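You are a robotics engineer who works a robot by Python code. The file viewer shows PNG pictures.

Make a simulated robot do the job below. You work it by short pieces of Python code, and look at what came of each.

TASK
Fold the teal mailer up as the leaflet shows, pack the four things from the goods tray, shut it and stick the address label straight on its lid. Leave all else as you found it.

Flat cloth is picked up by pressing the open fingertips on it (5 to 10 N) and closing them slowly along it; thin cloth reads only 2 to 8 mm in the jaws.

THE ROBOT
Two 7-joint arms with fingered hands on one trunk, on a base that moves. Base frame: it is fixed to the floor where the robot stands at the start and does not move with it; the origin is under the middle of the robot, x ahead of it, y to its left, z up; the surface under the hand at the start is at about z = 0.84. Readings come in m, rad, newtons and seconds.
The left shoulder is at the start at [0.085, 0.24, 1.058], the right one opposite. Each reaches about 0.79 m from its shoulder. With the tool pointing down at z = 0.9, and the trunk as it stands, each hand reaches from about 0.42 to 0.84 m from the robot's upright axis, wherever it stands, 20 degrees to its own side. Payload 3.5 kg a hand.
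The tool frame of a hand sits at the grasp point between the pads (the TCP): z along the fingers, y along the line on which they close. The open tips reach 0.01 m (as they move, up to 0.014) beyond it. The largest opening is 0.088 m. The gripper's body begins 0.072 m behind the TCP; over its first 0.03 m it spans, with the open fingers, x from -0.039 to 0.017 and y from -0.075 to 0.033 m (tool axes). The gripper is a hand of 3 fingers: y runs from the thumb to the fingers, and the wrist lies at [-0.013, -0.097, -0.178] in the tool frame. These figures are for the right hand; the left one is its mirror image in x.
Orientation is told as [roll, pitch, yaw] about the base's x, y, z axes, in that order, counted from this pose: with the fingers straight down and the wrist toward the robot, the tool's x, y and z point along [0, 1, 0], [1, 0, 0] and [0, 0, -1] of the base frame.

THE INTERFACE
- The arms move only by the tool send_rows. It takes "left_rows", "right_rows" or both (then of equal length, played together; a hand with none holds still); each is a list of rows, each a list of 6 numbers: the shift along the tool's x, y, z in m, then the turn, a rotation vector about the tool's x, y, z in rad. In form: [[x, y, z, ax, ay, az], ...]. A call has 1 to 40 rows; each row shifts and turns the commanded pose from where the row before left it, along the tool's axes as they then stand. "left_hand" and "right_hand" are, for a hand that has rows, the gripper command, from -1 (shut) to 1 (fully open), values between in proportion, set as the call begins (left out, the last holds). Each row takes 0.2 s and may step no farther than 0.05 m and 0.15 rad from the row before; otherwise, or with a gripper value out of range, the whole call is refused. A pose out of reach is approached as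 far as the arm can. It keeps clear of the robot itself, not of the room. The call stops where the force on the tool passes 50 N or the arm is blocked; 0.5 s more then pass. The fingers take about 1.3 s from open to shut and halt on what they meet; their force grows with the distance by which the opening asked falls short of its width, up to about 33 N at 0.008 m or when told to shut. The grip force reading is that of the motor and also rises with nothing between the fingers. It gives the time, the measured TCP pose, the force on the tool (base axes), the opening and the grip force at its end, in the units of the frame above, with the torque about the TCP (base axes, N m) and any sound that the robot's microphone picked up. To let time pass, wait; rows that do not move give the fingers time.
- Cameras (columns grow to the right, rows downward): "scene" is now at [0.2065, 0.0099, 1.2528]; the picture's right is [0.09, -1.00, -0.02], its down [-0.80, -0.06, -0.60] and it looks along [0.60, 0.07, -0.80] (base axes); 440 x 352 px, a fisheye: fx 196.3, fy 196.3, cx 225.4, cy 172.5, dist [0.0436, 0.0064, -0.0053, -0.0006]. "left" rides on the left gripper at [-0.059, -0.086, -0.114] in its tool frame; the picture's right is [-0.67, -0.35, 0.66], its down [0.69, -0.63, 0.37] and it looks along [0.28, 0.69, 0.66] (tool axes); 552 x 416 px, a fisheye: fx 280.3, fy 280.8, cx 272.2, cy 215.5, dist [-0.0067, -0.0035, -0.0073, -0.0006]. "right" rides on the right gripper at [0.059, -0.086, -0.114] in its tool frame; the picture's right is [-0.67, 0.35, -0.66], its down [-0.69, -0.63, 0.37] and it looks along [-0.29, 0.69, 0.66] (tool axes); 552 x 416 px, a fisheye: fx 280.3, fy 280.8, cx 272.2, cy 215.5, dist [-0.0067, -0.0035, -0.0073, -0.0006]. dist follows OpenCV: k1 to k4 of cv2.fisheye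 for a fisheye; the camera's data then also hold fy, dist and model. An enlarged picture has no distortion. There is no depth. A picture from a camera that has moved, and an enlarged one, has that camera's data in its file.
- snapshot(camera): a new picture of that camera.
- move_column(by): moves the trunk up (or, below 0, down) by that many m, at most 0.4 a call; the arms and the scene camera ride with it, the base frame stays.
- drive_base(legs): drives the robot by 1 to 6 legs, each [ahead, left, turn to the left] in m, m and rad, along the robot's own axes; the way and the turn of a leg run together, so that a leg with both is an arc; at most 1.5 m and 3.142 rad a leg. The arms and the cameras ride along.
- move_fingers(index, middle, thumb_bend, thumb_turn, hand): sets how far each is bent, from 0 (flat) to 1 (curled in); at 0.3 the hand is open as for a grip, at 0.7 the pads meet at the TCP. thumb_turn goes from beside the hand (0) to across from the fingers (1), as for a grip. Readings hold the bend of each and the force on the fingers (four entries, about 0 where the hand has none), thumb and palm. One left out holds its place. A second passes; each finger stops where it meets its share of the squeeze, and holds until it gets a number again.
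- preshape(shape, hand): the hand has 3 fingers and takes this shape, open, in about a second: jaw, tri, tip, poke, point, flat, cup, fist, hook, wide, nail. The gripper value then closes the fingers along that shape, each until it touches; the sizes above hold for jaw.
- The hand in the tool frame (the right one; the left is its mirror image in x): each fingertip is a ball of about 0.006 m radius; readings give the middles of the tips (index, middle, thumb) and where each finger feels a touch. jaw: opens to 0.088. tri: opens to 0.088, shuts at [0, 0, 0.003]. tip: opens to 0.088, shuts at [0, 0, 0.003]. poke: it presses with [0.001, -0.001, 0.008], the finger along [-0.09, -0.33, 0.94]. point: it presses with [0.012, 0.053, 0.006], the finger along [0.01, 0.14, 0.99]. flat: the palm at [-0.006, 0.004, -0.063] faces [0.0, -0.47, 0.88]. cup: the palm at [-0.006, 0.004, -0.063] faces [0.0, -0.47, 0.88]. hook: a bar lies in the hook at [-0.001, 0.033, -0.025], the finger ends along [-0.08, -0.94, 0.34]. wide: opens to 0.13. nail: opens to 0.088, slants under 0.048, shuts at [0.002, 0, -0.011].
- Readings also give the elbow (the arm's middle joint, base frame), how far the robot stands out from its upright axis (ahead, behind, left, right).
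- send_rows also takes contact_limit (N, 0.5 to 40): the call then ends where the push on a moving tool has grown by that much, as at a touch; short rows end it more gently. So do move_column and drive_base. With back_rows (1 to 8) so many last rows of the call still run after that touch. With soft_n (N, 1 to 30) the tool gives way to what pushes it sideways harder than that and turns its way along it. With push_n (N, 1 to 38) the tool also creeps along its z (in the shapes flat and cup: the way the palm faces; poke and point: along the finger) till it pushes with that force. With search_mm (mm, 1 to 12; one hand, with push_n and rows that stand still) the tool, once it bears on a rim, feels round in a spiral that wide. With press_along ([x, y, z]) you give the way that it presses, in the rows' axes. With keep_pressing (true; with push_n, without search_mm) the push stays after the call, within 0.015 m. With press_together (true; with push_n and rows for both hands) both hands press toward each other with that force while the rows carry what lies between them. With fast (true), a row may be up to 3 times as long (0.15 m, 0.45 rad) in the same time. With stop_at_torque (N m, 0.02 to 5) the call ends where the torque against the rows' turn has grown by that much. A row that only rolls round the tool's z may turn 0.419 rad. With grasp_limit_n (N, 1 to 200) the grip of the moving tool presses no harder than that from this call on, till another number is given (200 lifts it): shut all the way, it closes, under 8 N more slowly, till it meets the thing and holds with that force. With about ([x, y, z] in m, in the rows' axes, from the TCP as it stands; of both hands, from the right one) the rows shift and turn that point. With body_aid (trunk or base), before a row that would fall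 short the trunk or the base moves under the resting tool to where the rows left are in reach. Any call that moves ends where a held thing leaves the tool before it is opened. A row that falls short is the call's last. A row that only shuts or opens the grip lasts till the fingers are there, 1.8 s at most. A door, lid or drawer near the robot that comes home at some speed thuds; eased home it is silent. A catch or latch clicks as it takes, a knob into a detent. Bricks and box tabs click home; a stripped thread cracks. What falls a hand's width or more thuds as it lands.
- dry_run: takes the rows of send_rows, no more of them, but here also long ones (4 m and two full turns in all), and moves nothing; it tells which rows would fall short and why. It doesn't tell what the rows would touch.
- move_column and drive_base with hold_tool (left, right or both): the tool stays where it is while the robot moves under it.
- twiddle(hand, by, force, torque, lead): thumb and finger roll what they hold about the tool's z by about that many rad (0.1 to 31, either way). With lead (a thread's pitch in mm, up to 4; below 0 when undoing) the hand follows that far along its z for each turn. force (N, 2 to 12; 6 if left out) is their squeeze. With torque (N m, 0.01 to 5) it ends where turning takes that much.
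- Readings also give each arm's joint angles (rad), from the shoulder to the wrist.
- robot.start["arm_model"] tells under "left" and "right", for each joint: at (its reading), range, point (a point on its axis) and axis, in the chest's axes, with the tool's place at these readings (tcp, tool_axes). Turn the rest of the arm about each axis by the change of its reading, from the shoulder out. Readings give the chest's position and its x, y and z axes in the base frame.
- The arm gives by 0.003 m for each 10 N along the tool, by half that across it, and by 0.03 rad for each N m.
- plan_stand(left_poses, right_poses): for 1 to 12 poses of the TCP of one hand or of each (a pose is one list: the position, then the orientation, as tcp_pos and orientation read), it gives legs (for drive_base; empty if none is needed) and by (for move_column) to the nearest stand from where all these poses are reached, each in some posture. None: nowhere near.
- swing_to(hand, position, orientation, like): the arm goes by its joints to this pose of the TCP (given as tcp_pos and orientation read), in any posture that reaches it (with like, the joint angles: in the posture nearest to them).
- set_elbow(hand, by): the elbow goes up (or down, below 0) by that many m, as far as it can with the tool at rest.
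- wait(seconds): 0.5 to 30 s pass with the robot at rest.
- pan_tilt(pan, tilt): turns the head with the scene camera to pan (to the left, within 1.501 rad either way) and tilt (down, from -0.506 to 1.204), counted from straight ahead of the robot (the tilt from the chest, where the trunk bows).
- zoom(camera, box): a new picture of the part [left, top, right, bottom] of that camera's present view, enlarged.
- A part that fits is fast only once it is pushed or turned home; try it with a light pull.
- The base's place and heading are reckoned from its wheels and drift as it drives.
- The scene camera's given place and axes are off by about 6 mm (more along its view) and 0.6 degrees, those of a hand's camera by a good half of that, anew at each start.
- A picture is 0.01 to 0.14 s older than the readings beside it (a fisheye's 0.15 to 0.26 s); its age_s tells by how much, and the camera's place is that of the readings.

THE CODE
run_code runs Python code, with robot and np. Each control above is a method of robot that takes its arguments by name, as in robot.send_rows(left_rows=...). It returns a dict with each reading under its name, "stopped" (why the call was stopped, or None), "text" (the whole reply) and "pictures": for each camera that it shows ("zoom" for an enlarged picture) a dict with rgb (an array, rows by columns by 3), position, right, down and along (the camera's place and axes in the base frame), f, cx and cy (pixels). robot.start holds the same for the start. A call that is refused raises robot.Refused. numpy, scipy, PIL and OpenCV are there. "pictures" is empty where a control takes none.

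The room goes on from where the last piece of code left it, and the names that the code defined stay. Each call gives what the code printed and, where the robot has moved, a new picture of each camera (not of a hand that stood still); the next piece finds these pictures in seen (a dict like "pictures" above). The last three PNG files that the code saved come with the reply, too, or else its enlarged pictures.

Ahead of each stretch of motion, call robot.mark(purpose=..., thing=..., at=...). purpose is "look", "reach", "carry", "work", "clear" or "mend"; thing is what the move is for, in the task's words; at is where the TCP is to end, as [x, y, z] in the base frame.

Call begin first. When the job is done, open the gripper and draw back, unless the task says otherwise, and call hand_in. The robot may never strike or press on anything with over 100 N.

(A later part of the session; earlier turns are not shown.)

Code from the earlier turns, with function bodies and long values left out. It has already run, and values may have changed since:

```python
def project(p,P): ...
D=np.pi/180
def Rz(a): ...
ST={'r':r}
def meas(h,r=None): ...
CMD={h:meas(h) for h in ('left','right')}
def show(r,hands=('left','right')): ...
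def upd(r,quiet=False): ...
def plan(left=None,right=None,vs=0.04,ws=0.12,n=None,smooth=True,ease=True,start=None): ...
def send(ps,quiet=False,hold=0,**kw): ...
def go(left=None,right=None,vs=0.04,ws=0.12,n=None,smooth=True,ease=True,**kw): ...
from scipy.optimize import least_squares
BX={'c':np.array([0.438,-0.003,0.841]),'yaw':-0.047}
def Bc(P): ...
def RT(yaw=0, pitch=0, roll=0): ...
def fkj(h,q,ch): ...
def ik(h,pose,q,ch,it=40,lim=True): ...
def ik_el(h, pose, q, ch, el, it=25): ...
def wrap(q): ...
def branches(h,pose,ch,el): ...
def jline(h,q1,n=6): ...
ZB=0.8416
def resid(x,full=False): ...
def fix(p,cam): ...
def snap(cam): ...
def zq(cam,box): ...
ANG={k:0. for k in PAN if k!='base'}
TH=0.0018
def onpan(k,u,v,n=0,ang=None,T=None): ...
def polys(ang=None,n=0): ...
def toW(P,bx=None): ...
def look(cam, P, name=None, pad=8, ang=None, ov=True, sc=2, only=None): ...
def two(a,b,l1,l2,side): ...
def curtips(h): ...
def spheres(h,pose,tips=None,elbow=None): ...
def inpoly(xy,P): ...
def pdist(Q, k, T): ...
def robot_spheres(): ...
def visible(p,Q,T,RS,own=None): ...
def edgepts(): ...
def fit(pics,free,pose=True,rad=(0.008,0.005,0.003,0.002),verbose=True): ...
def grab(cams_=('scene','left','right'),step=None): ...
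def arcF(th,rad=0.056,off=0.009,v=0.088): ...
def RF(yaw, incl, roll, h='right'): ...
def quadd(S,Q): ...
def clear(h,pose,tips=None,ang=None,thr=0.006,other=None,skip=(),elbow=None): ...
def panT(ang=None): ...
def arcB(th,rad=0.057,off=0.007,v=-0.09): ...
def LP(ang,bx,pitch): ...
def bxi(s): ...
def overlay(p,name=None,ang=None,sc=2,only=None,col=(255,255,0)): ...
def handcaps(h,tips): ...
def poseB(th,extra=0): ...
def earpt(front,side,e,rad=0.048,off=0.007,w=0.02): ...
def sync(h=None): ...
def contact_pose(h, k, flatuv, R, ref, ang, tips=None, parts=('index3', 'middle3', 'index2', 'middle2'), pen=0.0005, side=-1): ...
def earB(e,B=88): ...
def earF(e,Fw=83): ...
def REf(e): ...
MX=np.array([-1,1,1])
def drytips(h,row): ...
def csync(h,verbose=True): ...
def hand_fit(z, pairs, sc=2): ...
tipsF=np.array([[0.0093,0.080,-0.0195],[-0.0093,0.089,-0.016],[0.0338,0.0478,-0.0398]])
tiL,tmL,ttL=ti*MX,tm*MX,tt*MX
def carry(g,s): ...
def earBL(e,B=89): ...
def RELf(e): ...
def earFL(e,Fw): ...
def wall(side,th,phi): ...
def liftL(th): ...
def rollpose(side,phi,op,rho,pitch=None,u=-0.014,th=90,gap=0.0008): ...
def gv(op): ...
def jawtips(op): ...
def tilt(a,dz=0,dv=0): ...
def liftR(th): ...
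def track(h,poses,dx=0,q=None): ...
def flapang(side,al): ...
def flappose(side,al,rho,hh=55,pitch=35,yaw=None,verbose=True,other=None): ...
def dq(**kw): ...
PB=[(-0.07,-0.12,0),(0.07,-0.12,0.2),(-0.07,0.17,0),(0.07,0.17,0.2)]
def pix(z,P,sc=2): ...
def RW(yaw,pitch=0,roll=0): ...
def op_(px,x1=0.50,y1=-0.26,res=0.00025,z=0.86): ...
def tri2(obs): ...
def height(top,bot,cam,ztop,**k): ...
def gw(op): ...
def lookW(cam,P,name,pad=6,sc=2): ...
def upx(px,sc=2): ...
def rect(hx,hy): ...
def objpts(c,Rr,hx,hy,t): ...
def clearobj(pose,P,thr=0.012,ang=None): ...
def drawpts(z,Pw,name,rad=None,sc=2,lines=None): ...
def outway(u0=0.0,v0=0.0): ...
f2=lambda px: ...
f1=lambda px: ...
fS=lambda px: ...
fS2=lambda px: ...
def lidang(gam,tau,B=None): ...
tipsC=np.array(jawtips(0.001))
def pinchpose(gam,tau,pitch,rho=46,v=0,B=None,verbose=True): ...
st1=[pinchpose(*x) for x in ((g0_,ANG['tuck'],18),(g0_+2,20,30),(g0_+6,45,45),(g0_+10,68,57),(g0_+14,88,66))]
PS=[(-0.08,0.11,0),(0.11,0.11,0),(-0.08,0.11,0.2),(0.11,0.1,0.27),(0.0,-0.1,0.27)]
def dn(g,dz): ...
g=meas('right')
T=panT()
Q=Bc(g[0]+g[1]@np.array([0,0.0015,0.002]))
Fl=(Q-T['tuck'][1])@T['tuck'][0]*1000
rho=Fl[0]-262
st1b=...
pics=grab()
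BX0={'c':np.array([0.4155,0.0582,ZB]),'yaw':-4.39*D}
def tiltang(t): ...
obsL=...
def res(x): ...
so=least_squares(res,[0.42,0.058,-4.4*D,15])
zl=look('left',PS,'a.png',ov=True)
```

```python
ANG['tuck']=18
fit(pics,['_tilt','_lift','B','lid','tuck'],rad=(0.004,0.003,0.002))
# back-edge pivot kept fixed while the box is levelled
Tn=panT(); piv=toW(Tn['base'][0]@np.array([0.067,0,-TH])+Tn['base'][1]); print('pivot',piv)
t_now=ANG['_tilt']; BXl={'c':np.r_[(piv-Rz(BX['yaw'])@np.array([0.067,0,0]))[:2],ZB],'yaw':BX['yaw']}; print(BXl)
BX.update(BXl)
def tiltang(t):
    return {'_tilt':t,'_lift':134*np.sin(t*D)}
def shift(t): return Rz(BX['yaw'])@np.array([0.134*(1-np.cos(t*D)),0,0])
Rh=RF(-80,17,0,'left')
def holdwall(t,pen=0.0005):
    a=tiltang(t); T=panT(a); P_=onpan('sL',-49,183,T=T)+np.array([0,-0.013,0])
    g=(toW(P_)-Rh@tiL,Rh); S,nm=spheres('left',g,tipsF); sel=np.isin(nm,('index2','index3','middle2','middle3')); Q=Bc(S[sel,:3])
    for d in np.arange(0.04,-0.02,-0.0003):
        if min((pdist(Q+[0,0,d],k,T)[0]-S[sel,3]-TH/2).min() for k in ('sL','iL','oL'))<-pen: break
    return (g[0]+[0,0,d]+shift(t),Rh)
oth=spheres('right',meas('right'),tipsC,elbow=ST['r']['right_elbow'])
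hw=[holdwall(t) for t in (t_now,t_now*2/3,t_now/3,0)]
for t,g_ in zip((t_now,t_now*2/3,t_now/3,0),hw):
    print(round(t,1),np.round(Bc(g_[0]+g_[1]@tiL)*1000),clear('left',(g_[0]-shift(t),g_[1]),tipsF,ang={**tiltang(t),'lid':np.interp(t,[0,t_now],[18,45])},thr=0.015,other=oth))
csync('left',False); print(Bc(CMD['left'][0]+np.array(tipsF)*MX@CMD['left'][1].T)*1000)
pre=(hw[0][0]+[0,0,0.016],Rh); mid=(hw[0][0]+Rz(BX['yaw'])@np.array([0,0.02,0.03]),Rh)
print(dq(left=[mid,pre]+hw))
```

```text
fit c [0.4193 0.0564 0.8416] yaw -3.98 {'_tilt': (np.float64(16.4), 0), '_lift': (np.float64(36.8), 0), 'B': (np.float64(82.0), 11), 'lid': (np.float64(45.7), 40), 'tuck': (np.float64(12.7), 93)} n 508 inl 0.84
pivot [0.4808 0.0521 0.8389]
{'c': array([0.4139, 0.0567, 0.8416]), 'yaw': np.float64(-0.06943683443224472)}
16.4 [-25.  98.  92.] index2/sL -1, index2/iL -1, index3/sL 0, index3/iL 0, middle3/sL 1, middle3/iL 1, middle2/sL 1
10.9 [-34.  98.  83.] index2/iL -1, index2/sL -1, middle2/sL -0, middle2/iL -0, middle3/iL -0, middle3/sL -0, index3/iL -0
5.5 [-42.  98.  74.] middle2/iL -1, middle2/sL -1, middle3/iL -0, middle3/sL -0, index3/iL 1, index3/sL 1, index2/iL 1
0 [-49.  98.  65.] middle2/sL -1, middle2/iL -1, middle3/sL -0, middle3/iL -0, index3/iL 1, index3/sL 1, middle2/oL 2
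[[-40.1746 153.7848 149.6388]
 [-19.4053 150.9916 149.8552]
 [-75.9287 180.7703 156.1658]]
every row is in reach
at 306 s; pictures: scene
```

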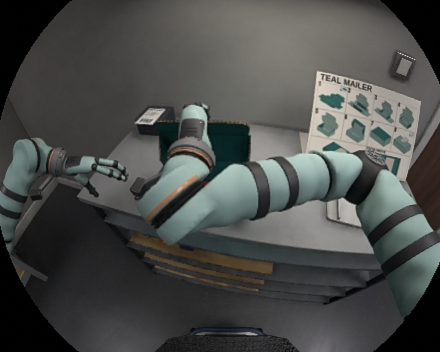

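```python
robot.mark(purpose='mend',thing='hold the mailer level by its left wall',at=hw[-1][0].tolist())
r=upd(robot.preshape(shape='flat',hand='left'),quiet=True)
r=go(left=[mid,pre],vs=0.025,quiet=True)
csync('right',False); c=CMD['right']; pv=c[0]+c[1]@np.array([0,0,0.003]); Rn=RT(0,66); gR=(pv-Rn@np.array([0,0,0.003]),Rn)
psL=plan(left=[dn(g_,0.004) for g_ in hw],n=12)['left']; psR=plan(right=[gR],n=6)['right']; psR=psR+[psR[-1]]*6
r=send({'left':psL,'right':psR})
ANG.update(tiltang(0)); ANG.update(lidang(9,50,81))
pics=grab(); fit(pics,['_tilt','_lift','B','lid','tuck'],rad=(0.008,0.005,0.003,0.002))
zl=look('left',PS,'a.png',ov=True); overlay(snap('right'),'b.png',None,2,None)
```

```text
t 310.8 stopped None
  left p [0.3735 0.2327 0.8675] o [  0.  -11.4 -83.7] F [2.3, -0.6, 1.4] T [-0.12, 0.08, 0.18] op 0.0806 gf 0.1 ff [0.0, 2.8, 0.1, 0.0, 0.0, 0.0] q [ 0.7   1.11 -0.23  1.83  2.34 -1.58 -0.41]
  right p [0.4363 0.055  1.0517] o [  0.3 -65.7  -4.1] F [-0.6, -1.2, 1.3] T [0.06, 0.12, -0.02] op 0.0003 gf 20.0 ff [16.9, 6.9, 0.0, 0.0, 23.9, 0.0] q [ 1.65  0.39 -1.28  1.96  0.62 -2.54  2.45]
  >> left_touch: [-, [0.006, 0.086, -0.0217], -]
  >> right_touch: [[0.0113, 0.002, 0.0005], [-0.0075, 0.0024, 0.0036], [0.0034, -0.0007, 0.0024]]
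  >> left joints allow a turn about the tool's z of: [0.873, -2.269]
  >> right joints allow a turn about the tool's z of: [1.047, -2.094]
fit c [0.4144 0.0613 0.8416] yaw -6.20 {'_tilt': (np.float64(-0.5), 0), '_lift': (np.float64(-1.4), 0), 'B': (np.float64(80.3), 0), 'lid': (np.float64(15.8), 0), 'tuck': (np.float64(53.7), 88)} n 338 inl 0.75
at 311 s; pictures: scene, right, left, a.png, b.png
```

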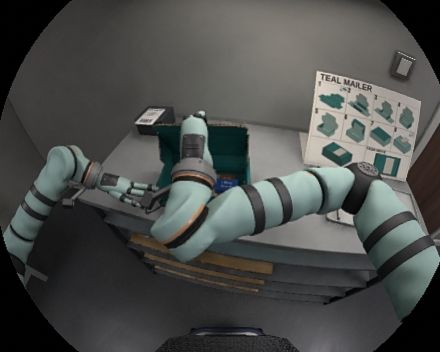

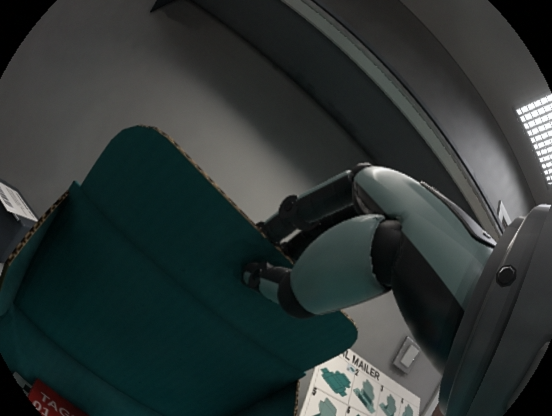

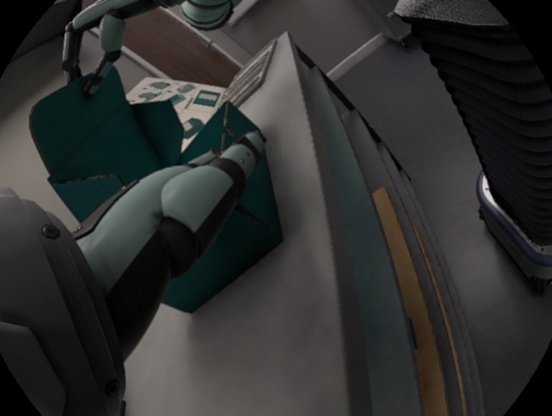

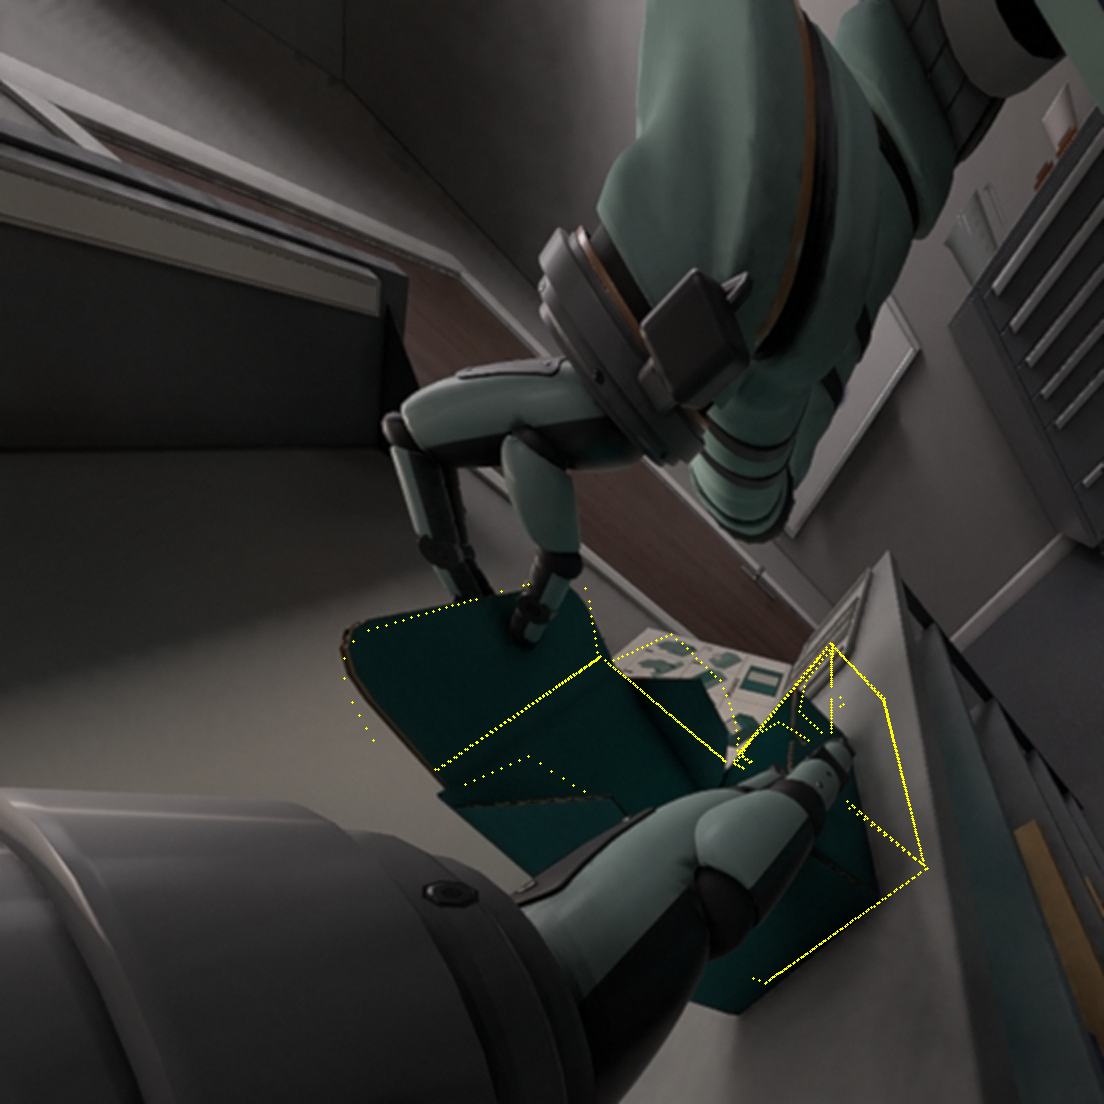

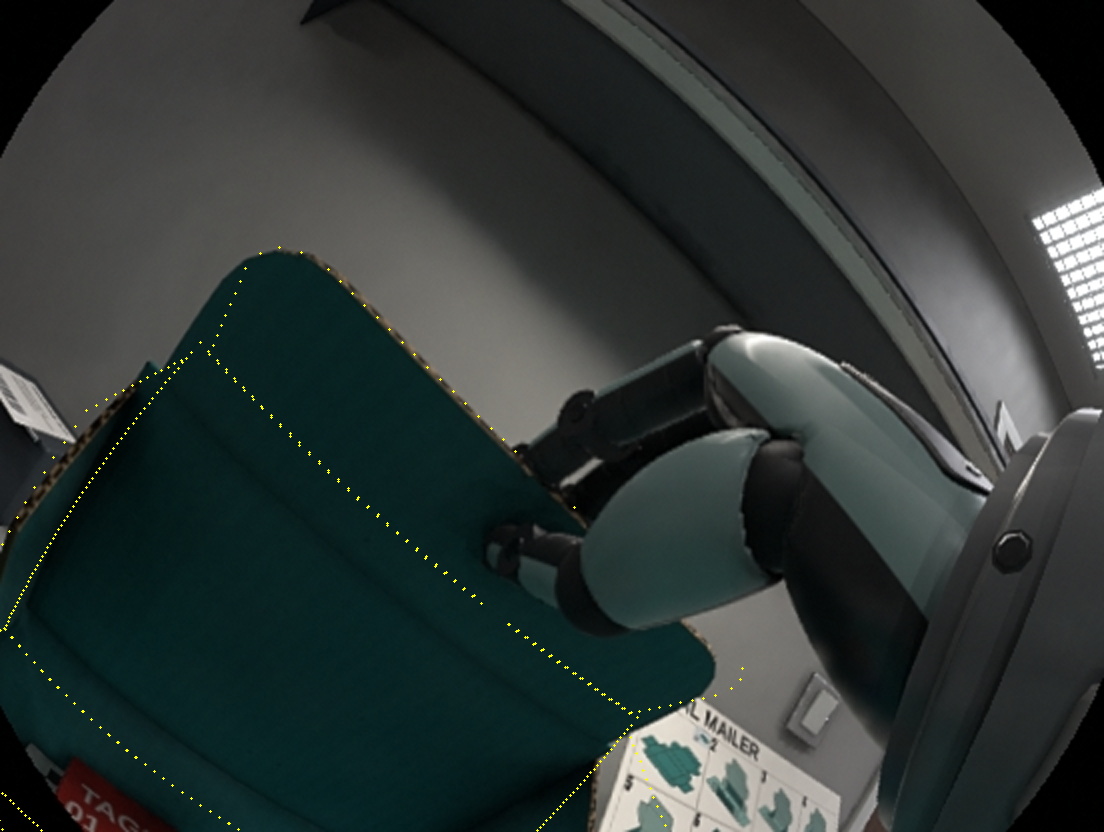

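```python
ANG.update({'_tilt':0,'_lift':0})
obsL=[((879,897),'oL',(-68.3,113.8)),((738,1014),'oL',(68.3,113.8)),((800,691),'oR',(-68.3,-180))]
def res(x):
    bx={'c':np.array([x[0],x[1],ZB]),'yaw':x[2]}; T=panT()
    return np.concatenate([(project(zl,toW(onpan(k,*uv,T=T),bx))+0.5)*2-0.5-np.array(px) for px,k,uv in obsL])
so=least_squares(res,[0.45,0.058,-4.4*D]); print(so.x,so.x[2]/D,np.round(so.fun,1))
BX.update({'c':np.array([so.x[0],so.x[1],ZB]),'yaw':so.x[2]}); ANG.update(lidang(28,18,82))
fit(pics,['F','B','lid','tuck'],rad=(0.012,0.008,0.005,0.003,0.002))
zl=look('left',PS,'a.png',ov=True); overlay(snap('right'),'b.png',None,2,None); zs=look('scene',PB,'c.png',ov=True)
g=meas('right'); T=panT(); Q=Bc(g[0]+g[1]@np.array([0,0.001,0.002])); Fl=(Q-T['tuck'][1])@T['tuck'][0]*1000; print(Q*1000,'rho',Fl[0]-262,'n',Fl[2])
g=meas('left'); print(Bc(g[0]+np.array(ST['r']['left_fingertips'])@g[1].T)*1000)
```

```text
[ 0.4535  0.0616 -0.0364] -2.085986876492399 [ 1.5  0.8 -1.6 -0.  -7.  -5.7]
fit c [0.4538 0.0571 0.8416] yaw -1.80 {'F': (np.float64(89.9), 48), 'B': (np.float64(82.7), 10), 'lid': (np.float64(35.3), 47), 'tuck': (np.float64(15.3), 89)} n 467 inl 0.84
[-15.2414  -2.7237 210.1891] rho 43.42075880906134 n -1.22887781389532
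[[ -86.0701   96.6204   62.3616]
 [ -63.6268   89.3681   61.1819]
 [-113.8573  130.1099   74.1672]]
at 311 s; pictures: a.png, b.png, c.png
```

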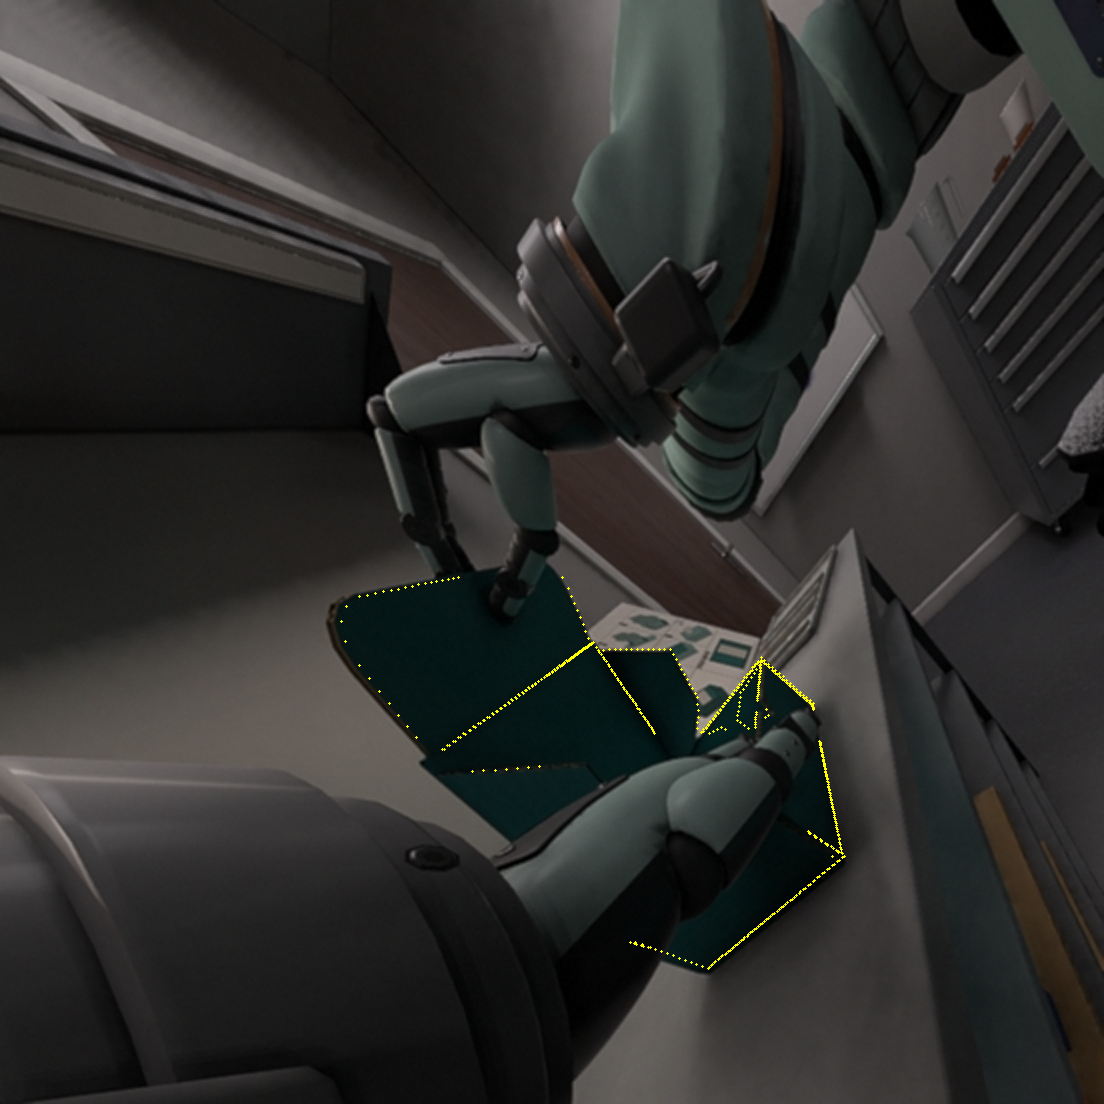

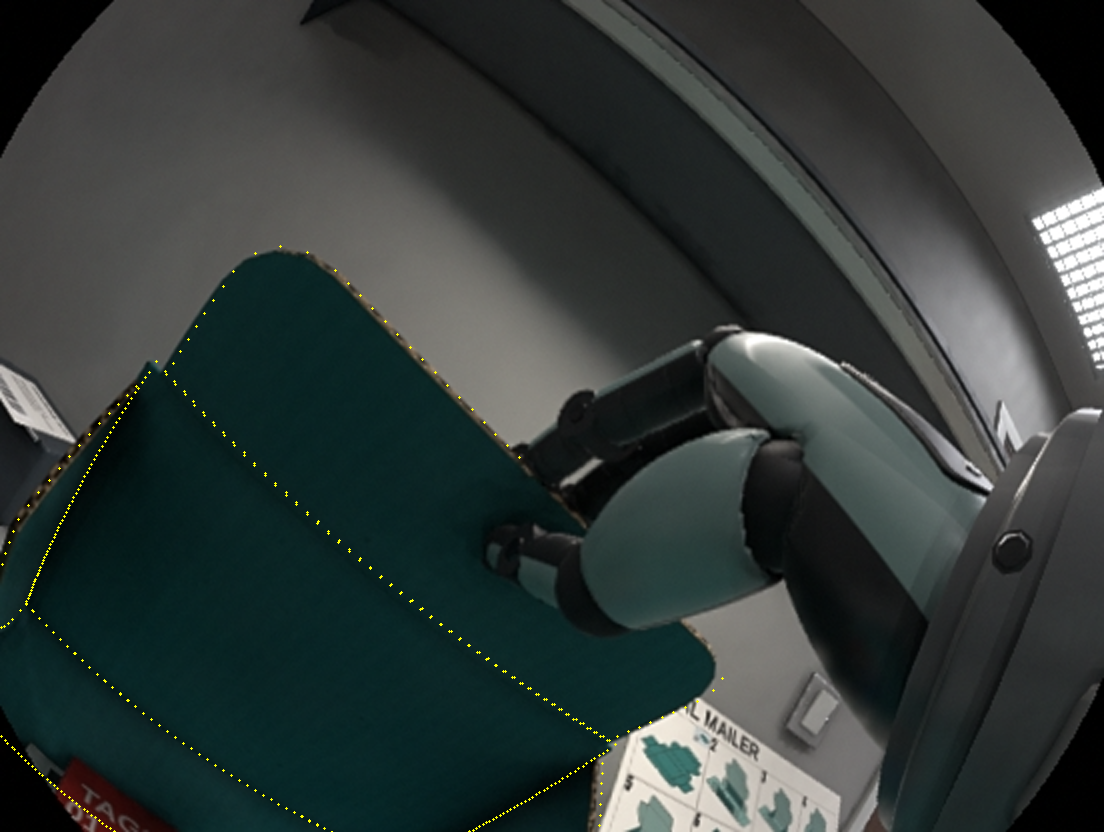

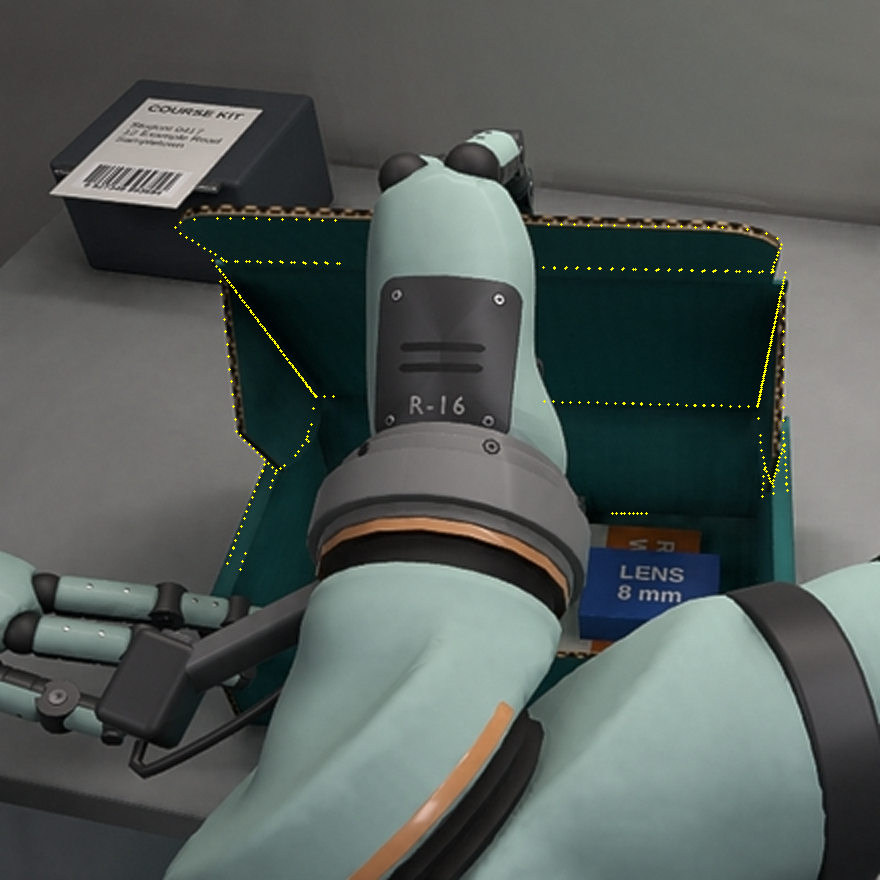

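```python
csync('left',False); csync('right',False); rho=43.4
def shift(t): return np.zeros(3)
hW=holdwall(0)
cL=CMD['left']
wayL=[(cL[0]+[0.002,0.002,0.018],cL[1]),(hW[0]+[-0.006,0,0.016],Rh),(hW[0]+[0,0,0.003],Rh)]
wayR=[pinchpose(14,14,54,rho=rho,B=82),pinchpose(-3,13,39,rho=rho,B=82)]
wayR[-1]=dn(wayR[-1],0.001)
st1c=[dn(pinchpose(ga,ta,pt,rho=rho,B=81),dz) for ga,ta,pt,dz in ((-6,30,51,0.0085),(-5,50,60,0.006),(-3,70,65,0.0045),(0,88,68,0.004))]
print(dq(left=wayL,right=wayR+st1c))
print(clear('left',hW,tipsF,ang=lidang(0,60,82),thr=0.012,other=spheres('right',st1c[-1],tipsC)))
robot.mark(purpose='mend',thing='tuck flap of the lid (left hand holds the box)',at=wayR[-1][0].tolist())
r=go(left=wayL,right=wayR,n=9)
r=go(left=[dn(hW,0.002)],n=2,hold=2,push_n=14,keep_pressing=True,press_along=(Rh.T@[0,0,-1]).tolist())
ANG.update(lidang(-3,13,82))
pics=grab(); fit(pics,['F','B','lid','tuck'],rad=(0.008,0.005,0.003,0.002))
zl=look('left',PS,'a.png',ov=True)
```

```text
14 14 [ 24.   0. 228.] index2/tuck -1, middle2/tuck -1, middle3/tuck -1, index3/tuck -1, thumb2/tuck -0
-3 13 [ 75.   0. 236.] index2/tuck -2, middle2/tuck -2, middle3/tuck -1, index3/tuck -1, thumb2/tuck -0
-6 30 [ 73.   0. 232.] index2/tuck -2, middle2/tuck -2, middle3/tuck -1, index3/tuck -1, thumb2/tuck -0
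-5 50 [ 58.   0. 223.] index3/tuck -0, middle3/tuck -0, thumb2/tuck 0, index2/tuck 2, middle2/tuck 2
-3 70 [ 44.   0. 210.] index3/tuck -0, middle3/tuck -0, thumb2/tuck 1, index2/tuck 5, middle2/tuck 5
0 88 [ 34.   0. 195.] index3/tuck -1, middle3/tuck -1, thumb2/tuck 0, thumb1/tuck 5
every row is in reach
middle2/sL -1, middle2/iL -1, middle3/sL -0, middle3/iL -0, index3/iL 1, index3/sL 1, middle2/oL 2
t 313.2 stopped None
  left p [0.4097 0.231  0.8735] o [  0.1 -11.3 -84.1] F [-1.1, 0.1, 0.2] T [0.01, -0.02, -0.01] op 0.0806 gf 0.2 ff [0.0, 0.0, 0.0, 0.0, 0.0, 0.1] q [ 0.83  1.06 -0.3   1.68  2.35 -1.64 -0.43]
  right p [0.527  0.0549 1.0785] o [ -0.3 -38.9  -1.3] F [0.3, 0.4, -0.1] T [-0.03, 0.07, 0.05] op 0.0002 gf 20.0 ff [12.4, 5.4, 0.0, 0.0, 18.3, 0.0] q [ 1.87  0.49 -1.13  1.62  0.98 -1.96  2.05]
  >> right_touch: [[0.002, 0.0027, 0.0026], [-0.0099, 0.0013, 0.0034], [-0.0012, 0.0006, 0.0019]]
  >> left joints allow a turn about the tool's z of: [0.873, -2.443]
  >> right joints allow a turn about the tool's z of: [1.047, -2.618]
t 314.4 stopped None
  left p [0.4102 0.2313 0.8483] o [  0.1 -11.3 -84.1] F [0.2, 0.4, 0.7] T [0.01, 0.0, -0.01] op 0.0806 gf 0.1 ff [0.0, 0.1, 0.1, 0.0, 0.0, 0.0] q [ 0.8   1.02 -0.31  1.66  2.31 -1.62 -0.48]
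  >> right_touch: [[0.0094, 0.0025, 0.0019], [-0.0099, 0.001, 0.0028], [0.0018, -0.0009, 0.0019]]
  >> left joints allow a turn about the tool's z of: [0.873, -2.443]
fit c [0.4542 0.0611 0.8416] yaw -2.29 {'F': (np.float64(94.0), 33), 'B': (np.float64(74.6), 14), 'lid': (np.float64(15.9), 0), 'tuck': (np.float64(9.6), 24)} n 306 inl 0.71
at 314 s; pictures: scene, right, left, a.png
```

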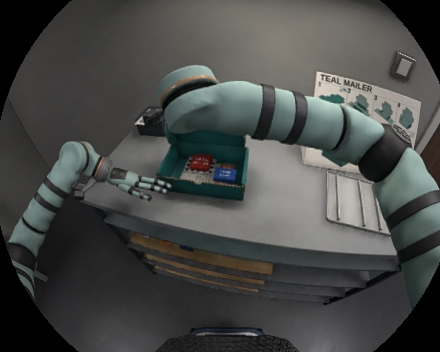

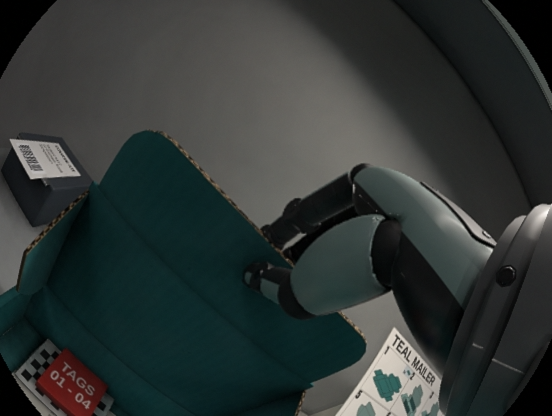

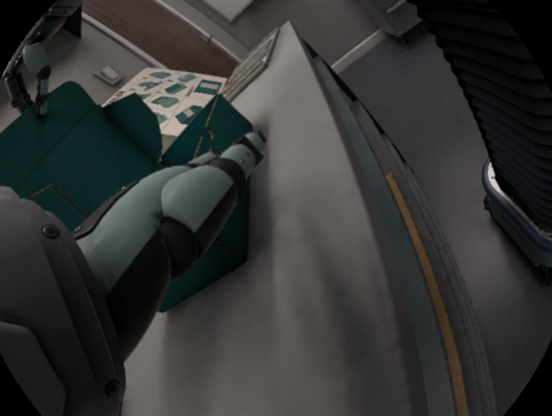

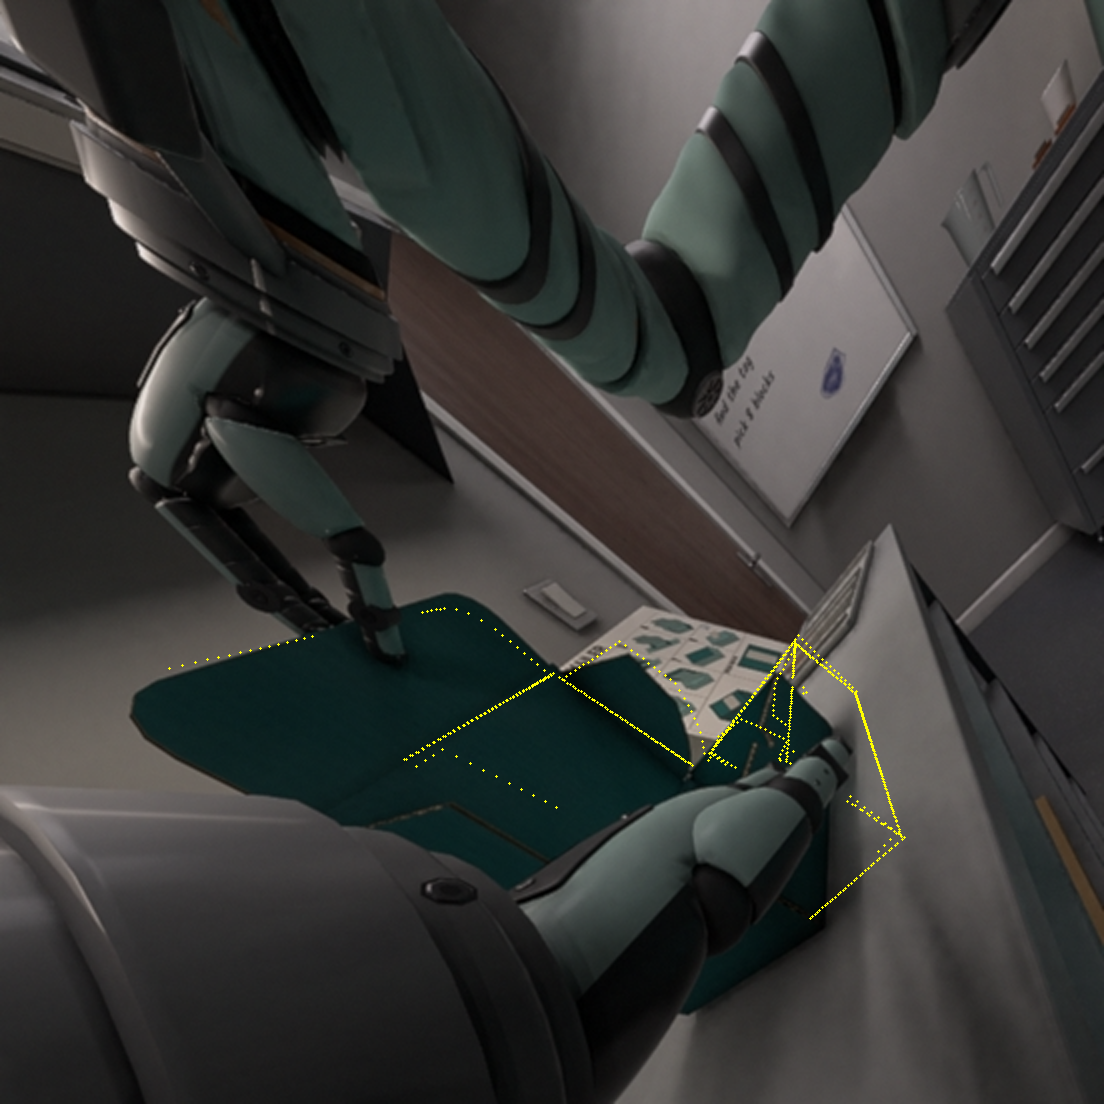

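```python
zs=look('scene',[(-0.07,-0.13,0),(0.13,-0.13,0.1),(-0.07,0.16,0),(0.13,0.16,0.1)],'c.png',ov=False)
print(ST['r']['text'])
```

```text
t: 314.4
left_tcp_pos: [0.4102, 0.2313, 0.8483]
left_orientation: [0.002, -0.197, -1.467]
left_force: [0.2, 0.4, 0.7]
left_mean force: [0.18, 0.15, -0.23]
left_still pressing with: 14
left_ft_torque: [0.01, 0.0, -0.01]
left_opening: 0.0806
left_grip_force: 0.1
left_shape: flat
left_bend: [0.0, 0.0, 0.7, 0.0]
left_finger forces: [0.0, 0.1, 0.1, 0.0, 0.0, 0.0]
left_fingertips: [[-0.011, 0.0813, -0.0208], [0.0088, 0.0888, -0.0169], [-0.0338, 0.0473, -0.0397]]
left_joint angles: [0.796, 1.023, -0.309, 1.662, 2.309, -1.618, -0.482]
left_elbow: [0.1486, 0.4655, 0.9419]
right_tcp_pos: [0.5272, 0.055, 1.0783]
right_orientation: [-0.005, -0.681, -0.028]
right_force: [0.8, -0.3, 0.0]
right_mean force: [-0.27, 0.17, 0.36]
right_ft_torque: [0.03, 0.05, -0.04]
right_opening: 0.0002
right_grip_force: 20.1
right_shape: wide
right_bend: [0.69, 0.7, 0.68, 1.0]
right_finger forces: [16.1, 5.2, 0.0, 0.0, 21.9, 0.1]
right_fingertips: [[0.0088, 0.0062, 0.0033], [-0.0099, 0.0042, 0.0038], [0.0026, -0.0041, 0.0011]]
right_touch: [[0.0094, 0.0025, 0.0019], [-0.0099, 0.001, 0.0028], [0.0018, -0.0009, 0.0019]]
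right_joint angles: [1.866, 0.494, -1.131, 1.621, 0.983, -1.958, 2.058]
right_elbow: [0.2987, -0.2343, 1.1111]
left joints allow a turn about the tool's z of: [0.873, -2.443]
trunk travel left (down, up): [-0.15, 0.304]
robot x, y, heading: [-0.1091, -0.0019, 0.003]
stands out: [0.656, 0.238, 0.543, 0.309]
chest position: [-0.0623, 0.0011, 1.0681]
chest axes: [[0.9696, 0.0013, -0.2447], [-0.0017, 1.0, -0.0014], [0.2447, 0.0018, 0.9696]]
head pan, tilt: [-0.002, 0.548]
at 314 s; pictures: c.png
```

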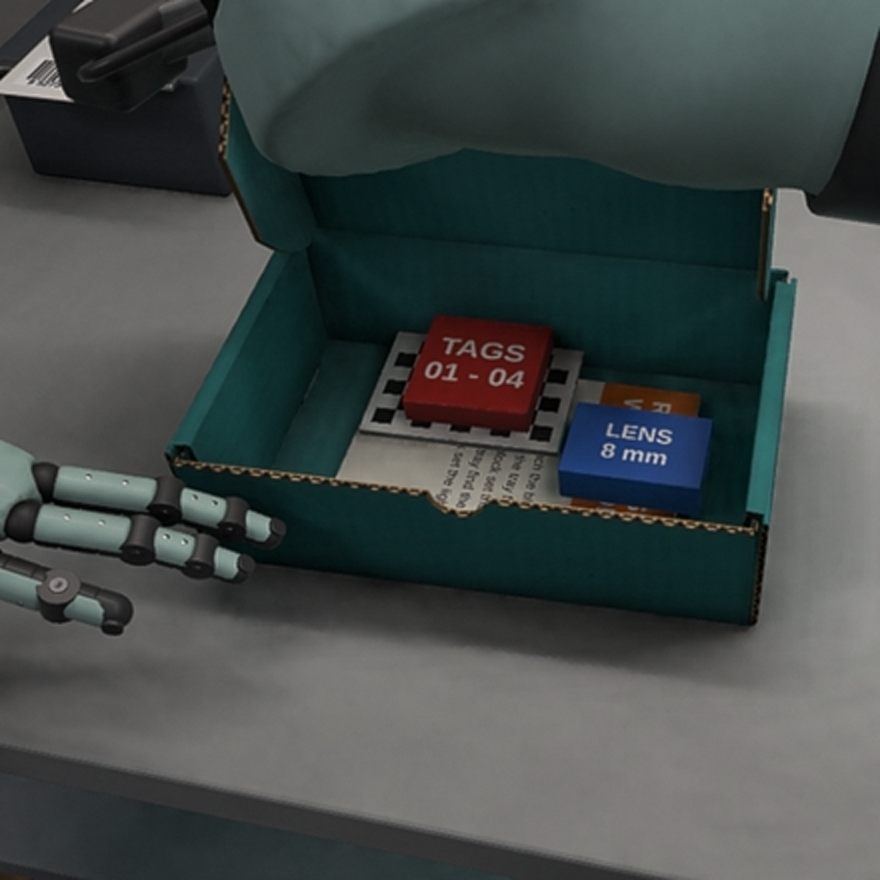

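```python
ANG.update({'F':88,'B':82})
obsL=[(zs,(755,625),'oR',(-68.3,-113.8)),(zs,(768,519),'oR',(-68.3,-180)),(zs,(165,453),'oL',(-68.3,180)),(zs,(797,280),'oR',(68.3,-180)),(zl,(826,925),'oL',(-68.3,113.8)),(zl,(689,1014),'oL',(68.3,113.8))]
def res(x):
    bx={'c':np.array([x[0],x[1],ZB]),'yaw':x[2]}; T=panT(tiltang(x[3]))
    return np.concatenate([(project(z_,toW(onpan(k,*uv,T=T),bx))+0.5)*2-0.5-np.array(px) for z_,px,k,uv in obsL])
so=least_squares(res,[0.49,0.058,-6*D,0]); print(so.x,so.x[2]/D,np.round(so.fun,1))
BX.update({'c':np.array([so.x[0],so.x[1],ZB]),'yaw':so.x[2]}); ANG.update(tiltang(so.x[3])); ANG.update(lidang(10,8,82))
pics=grab(); fit(pics,['_tilt','_lift','F','B','lid','tuck'],rad=(0.010,0.006,0.004,0.003,0.002))
zl=look('left',PS,'a.png',ov=True); overlay(snap('right'),'b.png',None,2,None); overlay(zs,'c.png',None,2,None)
g=meas('right'); T=panT(); Q=Bc(g[0]+g[1]@np.array([0,0.001,0.002])); Fl=(Q-T['tuck'][1])@T['tuck'][0]*1000; print(Q*1000,'rho',Fl[0]-262,'n',Fl[2])
g=meas('left'); print(Bc(g[0]+np.array(ST['r']['left_fingertips'])@g[1].T)*1000)
```

```text
[ 0.5035  0.0608 -0.1457 -0.9815] -8.347956564860683 [-1.   0.4 -2.7  1.   6.7 -0.7 -5.7  1.3 -2.  -2.6  2.3 -1. ]
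fit c [0.5011 0.0607 0.8416] yaw -8.02 {'_tilt': (np.float64(-2.1), 0), '_lift': (np.float64(-0.7), 0), 'F': (np.float64(87.7), 125), 'B': (np.float64(82.7), 28), 'lid': (np.float64(19.3), 0), 'tuck': (np.float64(3.8), 53)} n 609 inl 0.79
[ 28.6425  -1.7439 235.7757] rho 43.47151853379302 n -1.8289683443264009
[[-106.2934   80.193    42.9888]
 [ -85.1135   77.1045   40.671 ]
 [-137.3963  110.6166   54.8237]]
at 314 s; pictures: a.png, b.png, c.png
```

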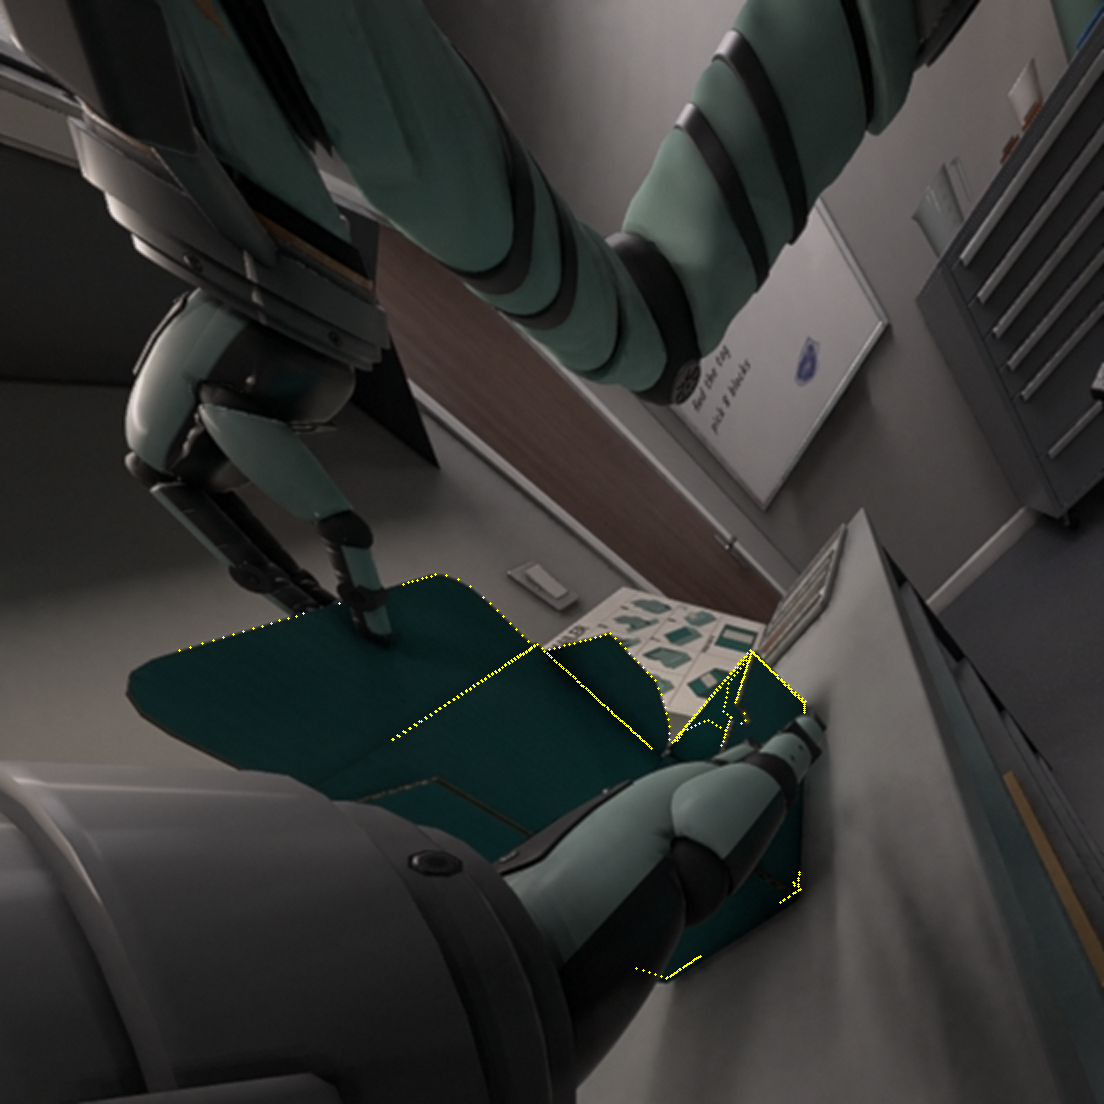

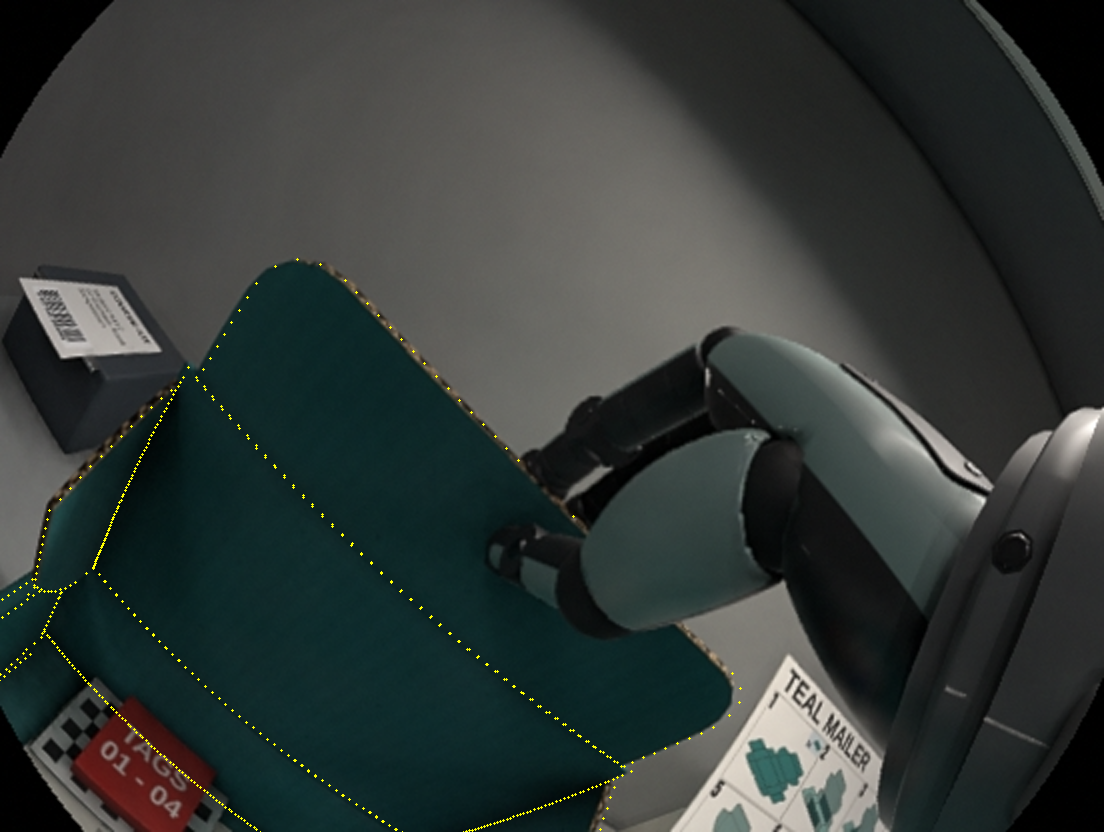

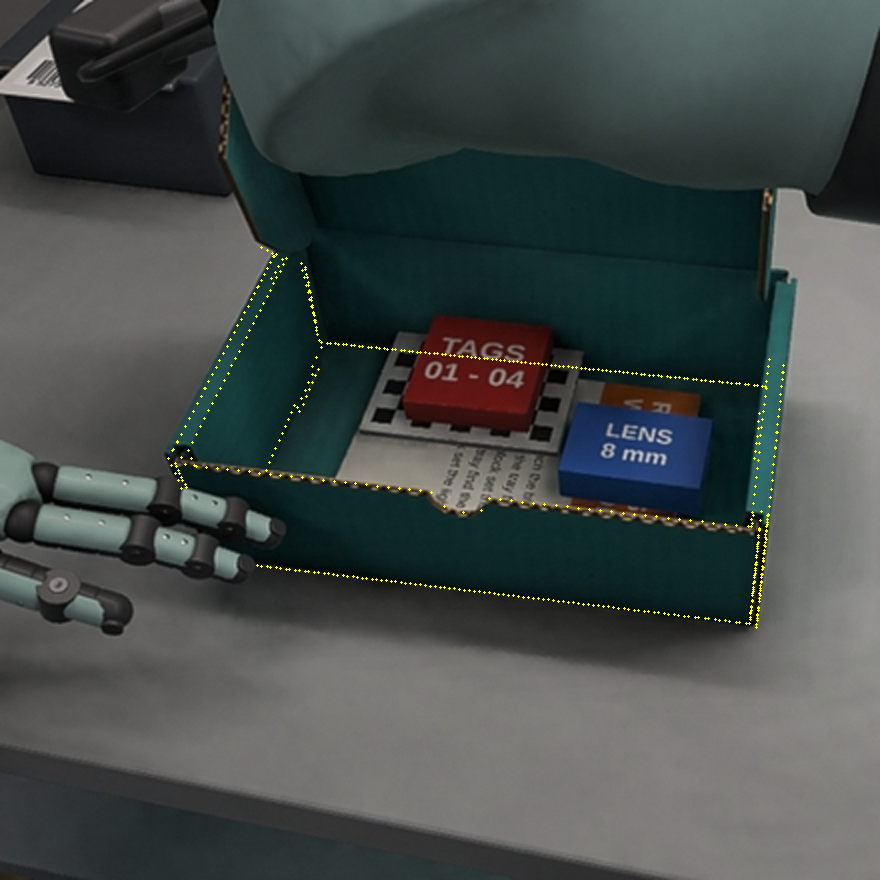

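```python
ANG.update({'_tilt':0,'_lift':0}); BX['c'][:2]=[0.5015,0.0607]
csync('left',False); cL=CMD['left']; Rh=RF(-78,17,0,'left'); hW=holdwall(0)
wayL=[(cL[0]+[0.0,0.004,0.03],cL[1]),(hW[0]+[-0.022,0,0.020],Rh),(hW[0]+[-0.002,0,0.012],Rh),(hW[0]+[0,0,0.002],Rh)]
ps=plan(left=wayL,vs=0.02)
oth=spheres('right',meas('right'),tipsC,elbow=ST['r']['right_elbow'])
for i,g_ in enumerate(ps['left']):
    s=clear('left',g_,tipsF,thr=0.006,other=oth)
    if s: print(i,s)
t=dq(left=wayL); print(t)
if 'short' not in t:
    robot.mark(purpose='mend',thing='hold the mailer by its left wall',at=hW[0].tolist())
    r=send(ps,quiet=True)
    r=go(left=[dn(hW,0.003)],n=2,hold=3,push_n=17,keep_pressing=True,press_along=(Rh.T@[0,0,-1]).tolist()); show(r,('right',))
    pics=grab(); fit(pics,['F','B','lid','tuck'],rad=(0.006,0.004,0.003,0.002))
    zs=look('scene',[(-0.09,-0.13,0),(0.09,-0.13,0.1),(-0.09,0.16,0),(0.09,0.16,0.1)],'c.png',ov=True)
```

```text
6 middle3/sL 1, middle3/iL 1, middle2/sL 2, middle2/iL 2, index3/sL 3, index3/iL 3, middle2/oL 3
every row is in reach
t 318.1 stopped None
  left p [0.4713 0.238  0.8643] o [  0.  -13.1 -85.9] F [1.6, -0.2, 14.8] T [-0.94, -0.03, 0.13] op 0.0001 gf 0.0 ff [6.9, 7.0, 0.0, 0.0, 0.0, 0.0] q [ 1.01  0.93 -0.38  1.31  2.4  -1.76 -0.58]
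  >> left_touch: [[-0.0092, 0.073, -0.0292], [0.0088, 0.0771, -0.0282], -]
  >> right_touch: [[0.0085, 0.003, 0.0018], [-0.0072, 0.0006, 0.0026], [0.002, -0.0004, 0.002]]
  >> left joints allow a turn about the tool's z of: [0.698, -2.618]
  off left [0.0002 0.0005 0.0043] 0.028
t 318.1 stopped None
  right p [0.5274 0.0558 1.0787] o [ -0.3 -38.9  -1.4] F [-0.1, 0.2, -0.6] T [-0.02, 0.1, -0.06] op 0.0005 gf 20.1 ff [13.7, 5.7, 0.1, 0.0, 20.5, 0.0] q [ 1.87  0.49 -1.13  1.62  0.98 -1.96  2.06]
  >> left_touch: [[-0.0092, 0.073, -0.0292], [0.0088, 0.0771, -0.0282], -]
  >> right_touch: [[0.0085, 0.003, 0.0018], [-0.0072, 0.0006, 0.0026], [0.002, -0.0004, 0.002]]
  >> left joints allow a turn about the tool's z of: [0.698, -2.618]
fit c [0.4938 0.058  0.8416] yaw -6.71 {'F': (np.float64(89.1), 182), 'B': (np.float64(85.3), 48), 'lid': (np.float64(14.8), 0), 'tuck': (np.float64(9.5), 48)} n 633 inl 0.74
at 318 s; pictures: scene, left, c.png
```

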